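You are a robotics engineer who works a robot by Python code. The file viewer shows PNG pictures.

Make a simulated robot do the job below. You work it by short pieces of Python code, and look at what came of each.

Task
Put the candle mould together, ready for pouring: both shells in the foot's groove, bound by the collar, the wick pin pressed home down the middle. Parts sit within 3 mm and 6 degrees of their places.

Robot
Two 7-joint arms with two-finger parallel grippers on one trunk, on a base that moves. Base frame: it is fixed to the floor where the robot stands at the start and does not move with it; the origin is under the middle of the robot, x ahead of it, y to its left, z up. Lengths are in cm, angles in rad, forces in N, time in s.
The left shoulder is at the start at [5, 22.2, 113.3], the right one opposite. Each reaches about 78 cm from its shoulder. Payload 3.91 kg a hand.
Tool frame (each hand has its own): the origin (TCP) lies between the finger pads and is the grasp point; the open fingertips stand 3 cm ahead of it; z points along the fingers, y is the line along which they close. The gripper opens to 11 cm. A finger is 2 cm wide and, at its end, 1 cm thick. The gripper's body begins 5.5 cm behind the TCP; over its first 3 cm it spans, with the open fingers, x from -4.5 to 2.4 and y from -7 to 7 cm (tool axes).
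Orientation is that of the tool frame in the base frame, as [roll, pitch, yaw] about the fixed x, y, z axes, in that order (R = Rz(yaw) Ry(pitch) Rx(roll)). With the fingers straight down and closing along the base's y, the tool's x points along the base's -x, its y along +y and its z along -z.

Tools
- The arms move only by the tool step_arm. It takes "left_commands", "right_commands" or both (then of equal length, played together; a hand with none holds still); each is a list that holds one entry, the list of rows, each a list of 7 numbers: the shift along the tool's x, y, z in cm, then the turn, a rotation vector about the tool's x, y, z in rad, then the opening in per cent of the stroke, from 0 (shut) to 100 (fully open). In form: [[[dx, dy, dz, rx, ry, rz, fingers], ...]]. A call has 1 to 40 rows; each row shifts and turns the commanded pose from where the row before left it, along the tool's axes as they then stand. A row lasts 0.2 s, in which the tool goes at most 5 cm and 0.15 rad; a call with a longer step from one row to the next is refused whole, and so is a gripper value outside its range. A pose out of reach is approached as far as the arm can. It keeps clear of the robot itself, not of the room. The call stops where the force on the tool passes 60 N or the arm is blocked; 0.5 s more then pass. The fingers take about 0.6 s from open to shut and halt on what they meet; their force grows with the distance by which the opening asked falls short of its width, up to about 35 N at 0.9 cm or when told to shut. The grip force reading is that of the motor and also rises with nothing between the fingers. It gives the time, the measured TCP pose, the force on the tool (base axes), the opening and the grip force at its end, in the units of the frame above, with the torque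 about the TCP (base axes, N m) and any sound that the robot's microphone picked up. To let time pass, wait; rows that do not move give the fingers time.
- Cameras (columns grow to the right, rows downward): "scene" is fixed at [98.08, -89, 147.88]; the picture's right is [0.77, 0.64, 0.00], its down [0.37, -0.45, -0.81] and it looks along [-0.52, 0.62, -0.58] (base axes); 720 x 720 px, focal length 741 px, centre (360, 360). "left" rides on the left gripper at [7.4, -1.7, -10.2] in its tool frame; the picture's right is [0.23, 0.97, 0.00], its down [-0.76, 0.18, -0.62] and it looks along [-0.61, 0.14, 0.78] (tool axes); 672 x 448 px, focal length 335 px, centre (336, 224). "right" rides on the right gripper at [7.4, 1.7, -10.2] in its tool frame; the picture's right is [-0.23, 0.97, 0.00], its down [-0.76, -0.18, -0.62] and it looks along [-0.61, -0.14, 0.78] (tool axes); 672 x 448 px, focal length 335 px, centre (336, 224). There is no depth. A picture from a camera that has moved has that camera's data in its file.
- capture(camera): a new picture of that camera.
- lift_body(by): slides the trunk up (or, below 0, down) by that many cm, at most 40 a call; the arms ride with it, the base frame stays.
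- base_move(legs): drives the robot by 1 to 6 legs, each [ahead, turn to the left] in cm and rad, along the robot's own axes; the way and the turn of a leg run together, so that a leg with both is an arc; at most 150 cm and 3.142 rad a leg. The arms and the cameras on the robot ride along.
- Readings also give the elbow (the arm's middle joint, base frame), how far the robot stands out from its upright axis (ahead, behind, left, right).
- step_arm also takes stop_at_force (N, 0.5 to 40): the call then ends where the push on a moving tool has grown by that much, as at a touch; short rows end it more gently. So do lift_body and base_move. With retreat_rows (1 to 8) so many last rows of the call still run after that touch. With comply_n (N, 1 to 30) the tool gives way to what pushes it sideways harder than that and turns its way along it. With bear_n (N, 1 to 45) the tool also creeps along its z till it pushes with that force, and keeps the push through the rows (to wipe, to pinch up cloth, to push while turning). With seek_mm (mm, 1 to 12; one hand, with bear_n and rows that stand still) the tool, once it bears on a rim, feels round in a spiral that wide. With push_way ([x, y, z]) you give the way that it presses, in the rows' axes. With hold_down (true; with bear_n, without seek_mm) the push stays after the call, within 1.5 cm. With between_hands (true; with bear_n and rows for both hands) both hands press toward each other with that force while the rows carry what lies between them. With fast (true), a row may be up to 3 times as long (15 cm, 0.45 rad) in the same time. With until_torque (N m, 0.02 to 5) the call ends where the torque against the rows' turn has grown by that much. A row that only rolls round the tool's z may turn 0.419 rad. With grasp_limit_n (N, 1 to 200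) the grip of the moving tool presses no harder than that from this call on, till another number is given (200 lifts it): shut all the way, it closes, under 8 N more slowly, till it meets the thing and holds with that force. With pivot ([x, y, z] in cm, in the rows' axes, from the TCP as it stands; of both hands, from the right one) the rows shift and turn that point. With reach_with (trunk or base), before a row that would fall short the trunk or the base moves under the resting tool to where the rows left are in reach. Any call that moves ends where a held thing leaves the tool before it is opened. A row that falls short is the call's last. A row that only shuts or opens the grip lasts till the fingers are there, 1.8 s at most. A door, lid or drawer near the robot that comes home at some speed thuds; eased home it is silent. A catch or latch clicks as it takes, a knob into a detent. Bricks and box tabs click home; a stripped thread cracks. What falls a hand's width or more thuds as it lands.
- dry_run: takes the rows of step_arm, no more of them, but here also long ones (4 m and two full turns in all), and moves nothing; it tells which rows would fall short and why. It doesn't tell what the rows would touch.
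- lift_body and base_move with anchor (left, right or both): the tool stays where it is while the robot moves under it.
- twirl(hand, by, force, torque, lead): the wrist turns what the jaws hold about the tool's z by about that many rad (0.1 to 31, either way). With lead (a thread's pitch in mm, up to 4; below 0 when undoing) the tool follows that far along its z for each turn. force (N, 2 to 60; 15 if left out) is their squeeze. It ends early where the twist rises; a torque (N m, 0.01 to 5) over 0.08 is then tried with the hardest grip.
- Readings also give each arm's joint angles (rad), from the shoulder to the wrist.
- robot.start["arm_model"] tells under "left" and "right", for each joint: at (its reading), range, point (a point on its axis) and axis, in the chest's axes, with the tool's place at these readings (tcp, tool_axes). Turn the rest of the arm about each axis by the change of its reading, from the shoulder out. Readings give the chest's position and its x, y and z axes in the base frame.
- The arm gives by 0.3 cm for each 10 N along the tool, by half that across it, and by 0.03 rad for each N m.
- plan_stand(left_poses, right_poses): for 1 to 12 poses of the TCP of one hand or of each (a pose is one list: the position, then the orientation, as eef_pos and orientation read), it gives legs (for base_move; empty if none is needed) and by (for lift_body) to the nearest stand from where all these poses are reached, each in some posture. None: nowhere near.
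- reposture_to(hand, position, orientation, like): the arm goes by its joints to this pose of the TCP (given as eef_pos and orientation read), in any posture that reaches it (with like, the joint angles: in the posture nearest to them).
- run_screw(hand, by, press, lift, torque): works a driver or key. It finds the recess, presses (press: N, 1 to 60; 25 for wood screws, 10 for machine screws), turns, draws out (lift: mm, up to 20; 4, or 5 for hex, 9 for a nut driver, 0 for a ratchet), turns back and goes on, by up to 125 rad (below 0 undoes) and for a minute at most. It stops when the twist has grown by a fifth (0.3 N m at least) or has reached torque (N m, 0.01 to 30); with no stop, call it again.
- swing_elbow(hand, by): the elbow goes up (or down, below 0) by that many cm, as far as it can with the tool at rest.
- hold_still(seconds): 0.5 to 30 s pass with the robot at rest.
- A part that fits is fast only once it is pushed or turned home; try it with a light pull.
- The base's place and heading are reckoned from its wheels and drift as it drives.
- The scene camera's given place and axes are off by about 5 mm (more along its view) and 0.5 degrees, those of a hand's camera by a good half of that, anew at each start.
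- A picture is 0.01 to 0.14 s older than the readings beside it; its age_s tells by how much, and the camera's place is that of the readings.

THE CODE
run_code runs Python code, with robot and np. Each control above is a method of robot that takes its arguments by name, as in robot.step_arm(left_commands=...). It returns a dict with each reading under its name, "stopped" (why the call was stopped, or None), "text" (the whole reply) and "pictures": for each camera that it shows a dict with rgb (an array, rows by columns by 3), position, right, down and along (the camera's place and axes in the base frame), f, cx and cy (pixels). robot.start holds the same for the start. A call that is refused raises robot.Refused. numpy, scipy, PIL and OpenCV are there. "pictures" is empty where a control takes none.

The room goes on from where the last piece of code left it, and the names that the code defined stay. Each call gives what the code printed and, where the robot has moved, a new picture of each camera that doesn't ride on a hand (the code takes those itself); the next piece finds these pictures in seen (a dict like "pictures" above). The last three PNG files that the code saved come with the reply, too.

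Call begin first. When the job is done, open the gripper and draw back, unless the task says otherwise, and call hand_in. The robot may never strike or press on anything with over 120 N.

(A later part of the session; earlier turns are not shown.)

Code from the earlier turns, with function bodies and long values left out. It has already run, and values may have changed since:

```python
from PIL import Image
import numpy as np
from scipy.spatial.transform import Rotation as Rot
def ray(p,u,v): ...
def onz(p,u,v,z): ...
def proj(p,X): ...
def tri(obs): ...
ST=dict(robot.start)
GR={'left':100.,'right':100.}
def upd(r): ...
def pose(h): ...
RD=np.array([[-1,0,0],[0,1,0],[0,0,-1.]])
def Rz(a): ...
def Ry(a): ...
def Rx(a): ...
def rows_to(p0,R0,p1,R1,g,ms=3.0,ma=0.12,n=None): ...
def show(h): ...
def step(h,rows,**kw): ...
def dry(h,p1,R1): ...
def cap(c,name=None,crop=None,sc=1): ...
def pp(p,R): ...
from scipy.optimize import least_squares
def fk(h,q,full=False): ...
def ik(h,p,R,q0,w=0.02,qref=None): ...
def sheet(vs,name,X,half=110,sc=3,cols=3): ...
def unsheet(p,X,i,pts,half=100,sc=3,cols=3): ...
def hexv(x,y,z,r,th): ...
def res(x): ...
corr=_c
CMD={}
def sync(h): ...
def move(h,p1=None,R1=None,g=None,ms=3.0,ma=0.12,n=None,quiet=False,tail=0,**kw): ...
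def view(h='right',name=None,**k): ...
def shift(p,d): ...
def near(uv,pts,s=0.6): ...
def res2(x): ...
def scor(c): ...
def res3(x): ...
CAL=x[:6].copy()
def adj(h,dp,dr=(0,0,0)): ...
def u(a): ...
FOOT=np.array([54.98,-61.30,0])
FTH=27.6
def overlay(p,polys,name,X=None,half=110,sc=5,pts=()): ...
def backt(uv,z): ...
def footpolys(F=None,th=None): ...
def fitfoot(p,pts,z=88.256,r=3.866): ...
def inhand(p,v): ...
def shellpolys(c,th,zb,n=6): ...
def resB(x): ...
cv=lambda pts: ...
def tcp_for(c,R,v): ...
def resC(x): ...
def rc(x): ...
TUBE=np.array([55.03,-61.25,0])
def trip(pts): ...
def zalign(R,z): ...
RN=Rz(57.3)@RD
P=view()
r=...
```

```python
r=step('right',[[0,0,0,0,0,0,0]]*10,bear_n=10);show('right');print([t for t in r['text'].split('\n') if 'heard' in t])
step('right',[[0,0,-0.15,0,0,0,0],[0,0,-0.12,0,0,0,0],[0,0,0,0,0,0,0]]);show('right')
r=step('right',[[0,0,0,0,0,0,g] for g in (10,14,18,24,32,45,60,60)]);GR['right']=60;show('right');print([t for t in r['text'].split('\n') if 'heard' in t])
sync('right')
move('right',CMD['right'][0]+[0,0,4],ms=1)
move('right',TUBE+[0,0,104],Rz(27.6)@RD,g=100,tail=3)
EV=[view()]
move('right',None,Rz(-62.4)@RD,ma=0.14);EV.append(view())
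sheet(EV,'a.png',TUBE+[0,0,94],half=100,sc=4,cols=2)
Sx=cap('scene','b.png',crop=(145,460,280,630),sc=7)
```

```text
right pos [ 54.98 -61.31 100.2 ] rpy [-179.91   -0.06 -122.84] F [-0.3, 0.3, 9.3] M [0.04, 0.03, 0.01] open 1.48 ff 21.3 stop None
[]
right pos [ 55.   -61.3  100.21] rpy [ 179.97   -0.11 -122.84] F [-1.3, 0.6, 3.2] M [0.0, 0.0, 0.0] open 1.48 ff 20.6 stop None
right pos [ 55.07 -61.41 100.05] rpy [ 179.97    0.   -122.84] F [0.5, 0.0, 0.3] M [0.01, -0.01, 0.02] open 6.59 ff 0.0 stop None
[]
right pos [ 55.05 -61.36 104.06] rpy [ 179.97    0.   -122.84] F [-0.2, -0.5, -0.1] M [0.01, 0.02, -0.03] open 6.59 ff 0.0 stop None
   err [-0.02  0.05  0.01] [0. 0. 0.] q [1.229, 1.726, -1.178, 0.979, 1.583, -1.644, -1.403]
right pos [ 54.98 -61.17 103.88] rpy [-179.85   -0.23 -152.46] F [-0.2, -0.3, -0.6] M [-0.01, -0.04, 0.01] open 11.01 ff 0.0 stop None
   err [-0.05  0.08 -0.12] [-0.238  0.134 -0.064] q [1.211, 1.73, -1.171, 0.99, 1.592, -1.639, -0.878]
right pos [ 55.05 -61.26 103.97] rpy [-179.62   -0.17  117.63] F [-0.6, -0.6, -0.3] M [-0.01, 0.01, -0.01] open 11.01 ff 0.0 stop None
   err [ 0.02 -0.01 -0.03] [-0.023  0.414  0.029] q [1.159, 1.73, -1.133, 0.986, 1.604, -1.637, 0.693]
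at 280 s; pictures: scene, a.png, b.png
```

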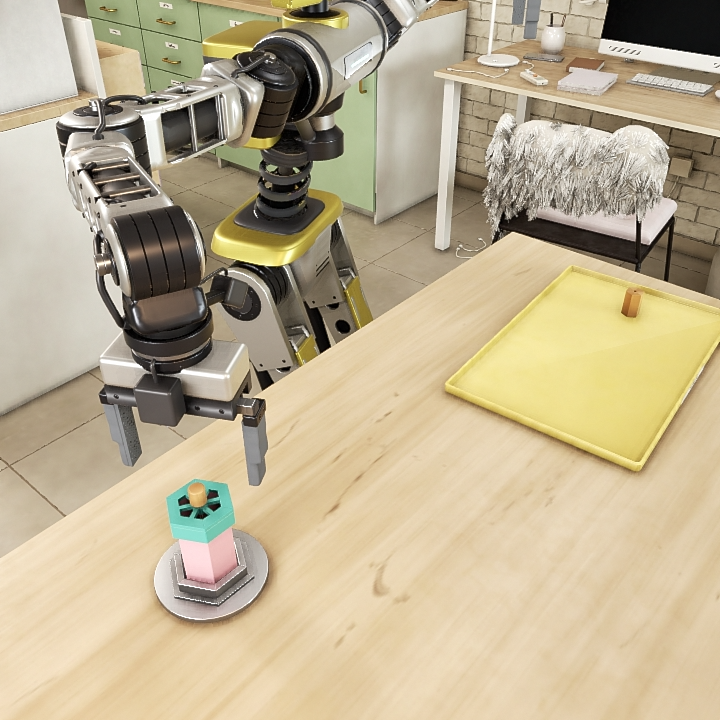

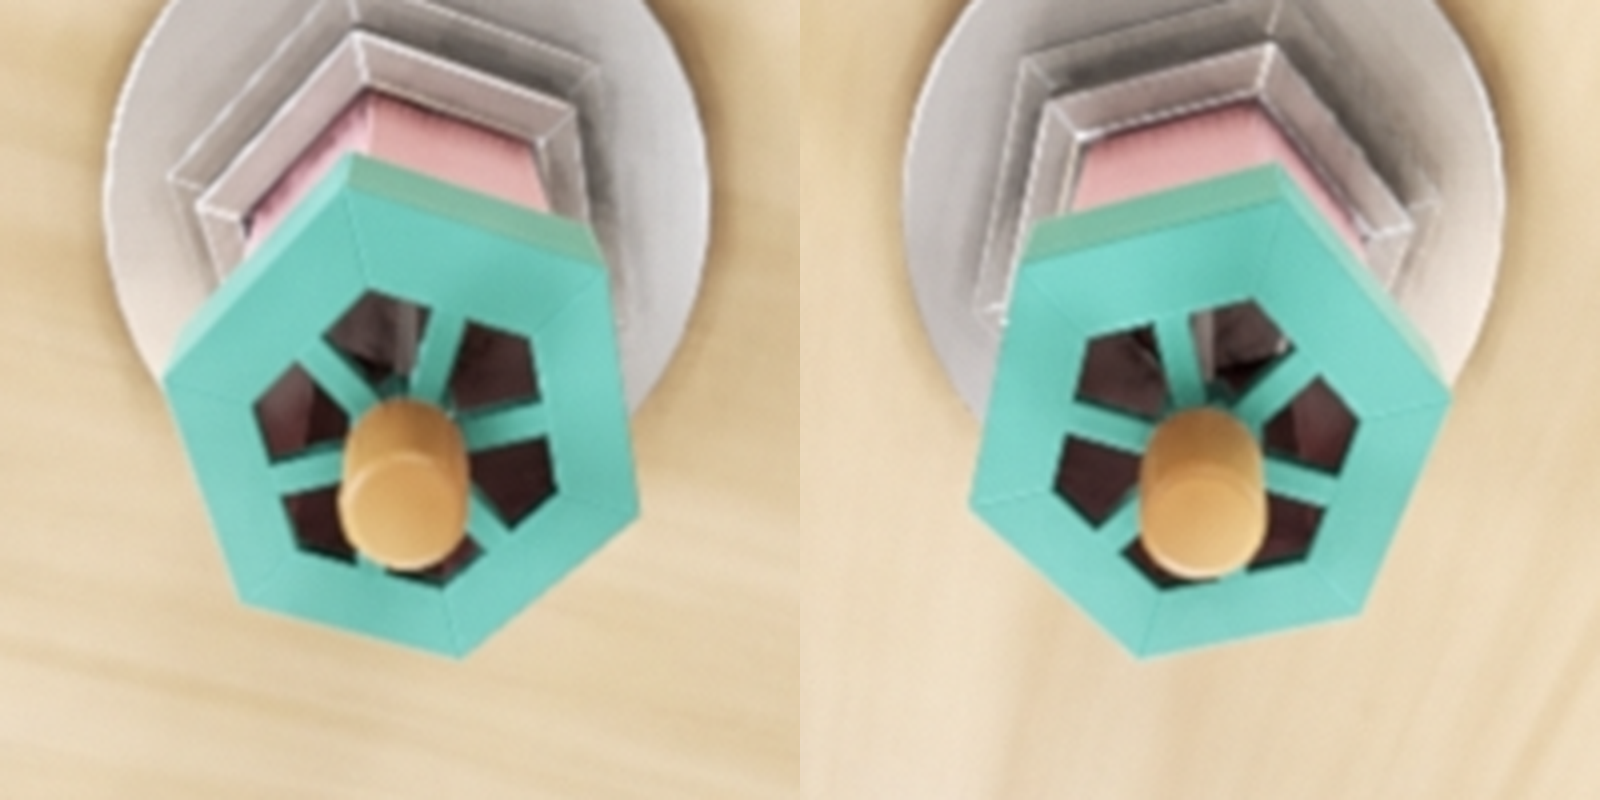

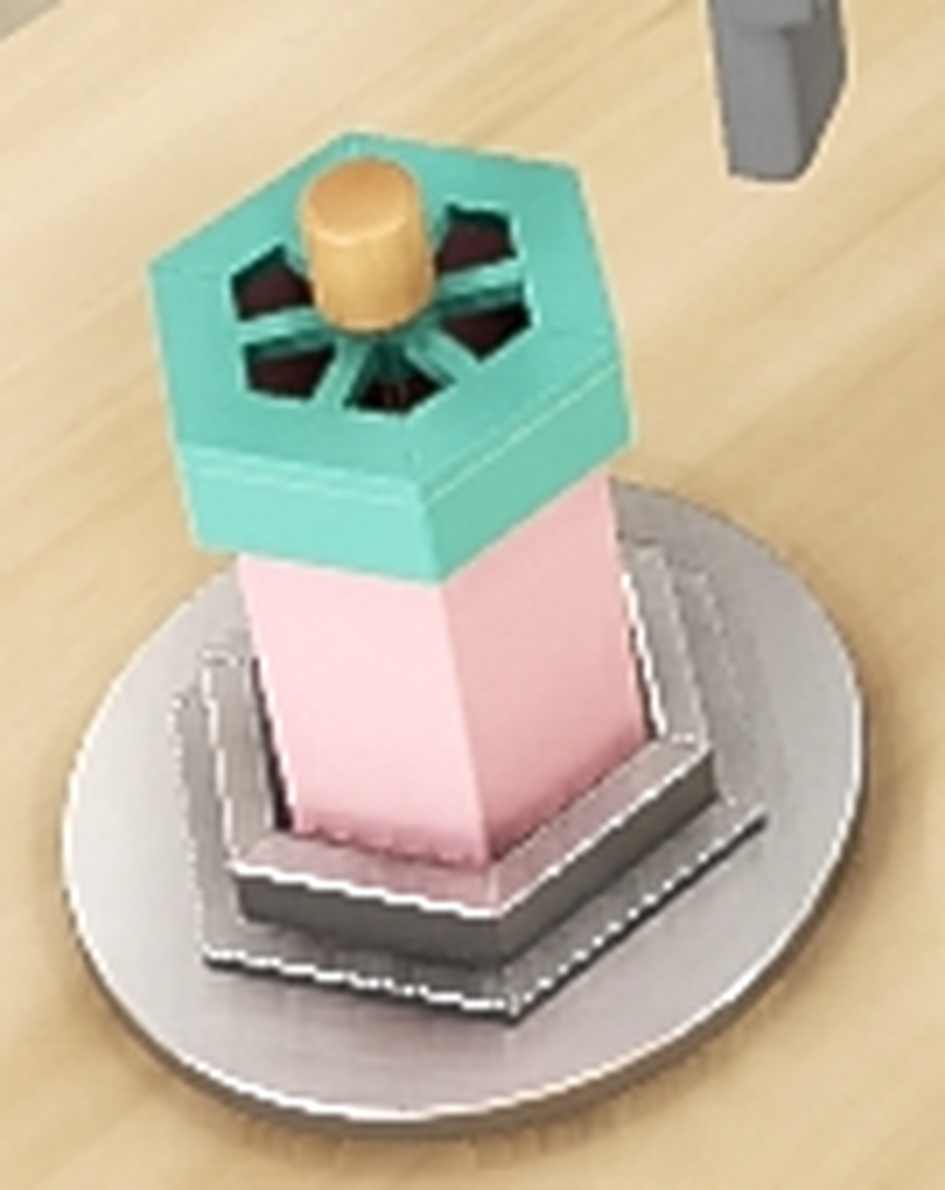

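```python
k=dict(half=100,sc=4,cols=2);XE=TUBE+[0,0,94]
E=lambda i,pts:unsheet(EV[i],XE,i,pts,**k)
Fo=[E(0,[(356,33),(573,108),(198,209)]),E(1,[(1052,103),(1272,45),(1413,226)])]
Co=[E(0,[(345,187),(607,268),(640,514),(463,660),(241,601),(162,377)]),E(1,[(1020,266),(1285,198),(1452,399),(1363,613),(1140,660),(968,503)])]
Ho=[E(0,[(404,511)]),E(1,[(1204,520)])]
def rf(x):
    out=[];R=Rot.from_rotvec(np.radians([x[3],x[4],0])).as_matrix()
    for i in(0,1):
        p=shift(corr(EV[i],CAL),x[9+3*i:12+3*i])
        out+=near(proj(p,hexv(FOOT[0],FOOT[1],88.256,3.866,FTH)),Fo[i])+near(proj(p,hexv(0,0,0,3.37,x[5])@R.T+x[:3]),Co[i])+near(proj(p,x[None,6:9]),Ho[i])
    return np.r_[out,x[9:]/0.07]
s=least_squares(rf,np.r_[55,-61.3,96.45,0,0,FTH,55,-61.3,98.4,np.zeros(6)])
print('collar off',s.x[:2]-FOOT[:2],'z',s.x[2],'tilt',s.x[3:5],'turn',s.x[5]-FTH,'pin head off',s.x[6:8]-FOOT[:2],'z',s.x[8],'res',np.std(s.fun)*.6)
move('right',TUBE+[0,0,112],quiet=True)
dry('right',[45,-45,118],Rz(-20)@RD)
move('right',[45,-45,118],Rz(-20)@RD)
r=upd(robot.hold_still(seconds=2))
Sx=cap('scene','b.png',crop=(145,460,280,630),sc=6)
```

```text
collar off [0.009 0.011] z 96.50516193729635 tilt [ 0.127 -0.086] turn 0.3216322677397514 pin head off [ 0.029 -0.053] z 98.44440872374722 res 0.3035890939171157
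every row is in reach
right pos [ 45.03 -44.82 118.06] rpy [-179.79    0.29  160.2 ] F [0.8, 0.0, -0.6] M [0.02, 0.02, -0.03] open 11.01 ff 0.0 stop None
   err [0.03 0.18 0.06] [-0.291 -0.199  0.198] q [0.949, 2.26, -0.74, 1.841, 2.026, -1.758, 0.463]
at 285 s; pictures: scene, b.png
```

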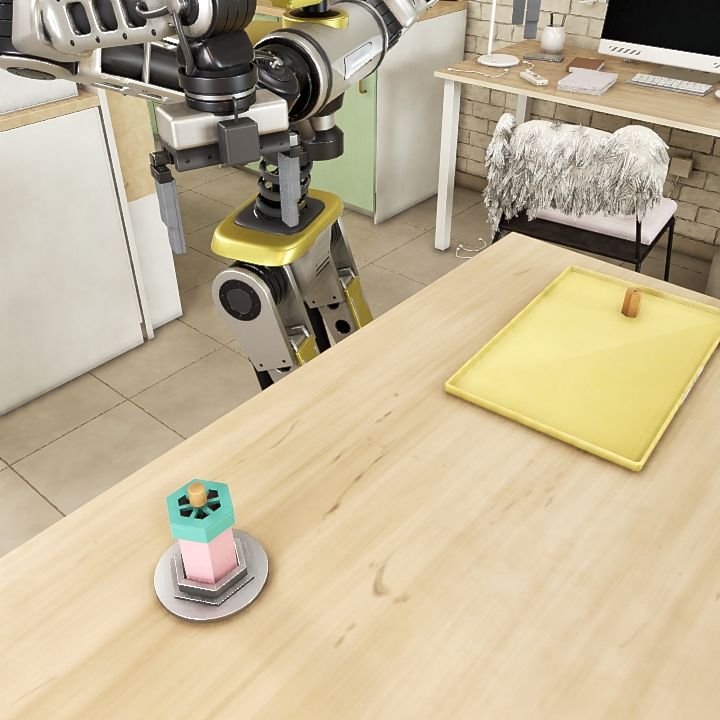

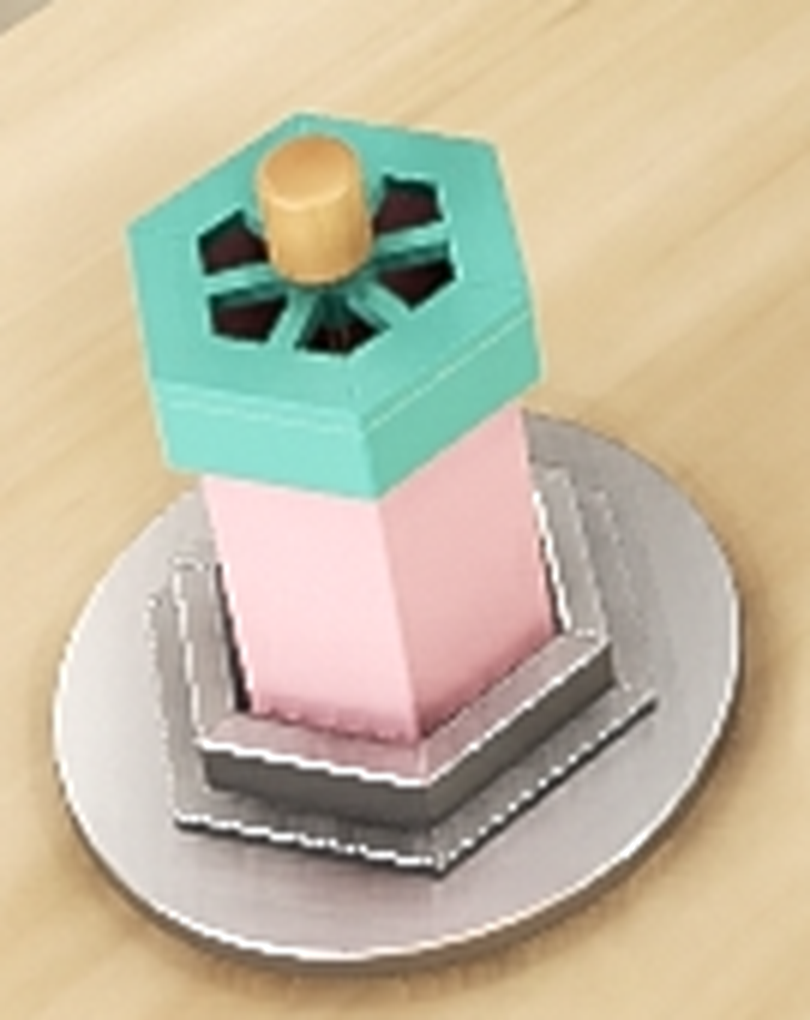

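Request:
hand_in()

```text
Handed in.
```

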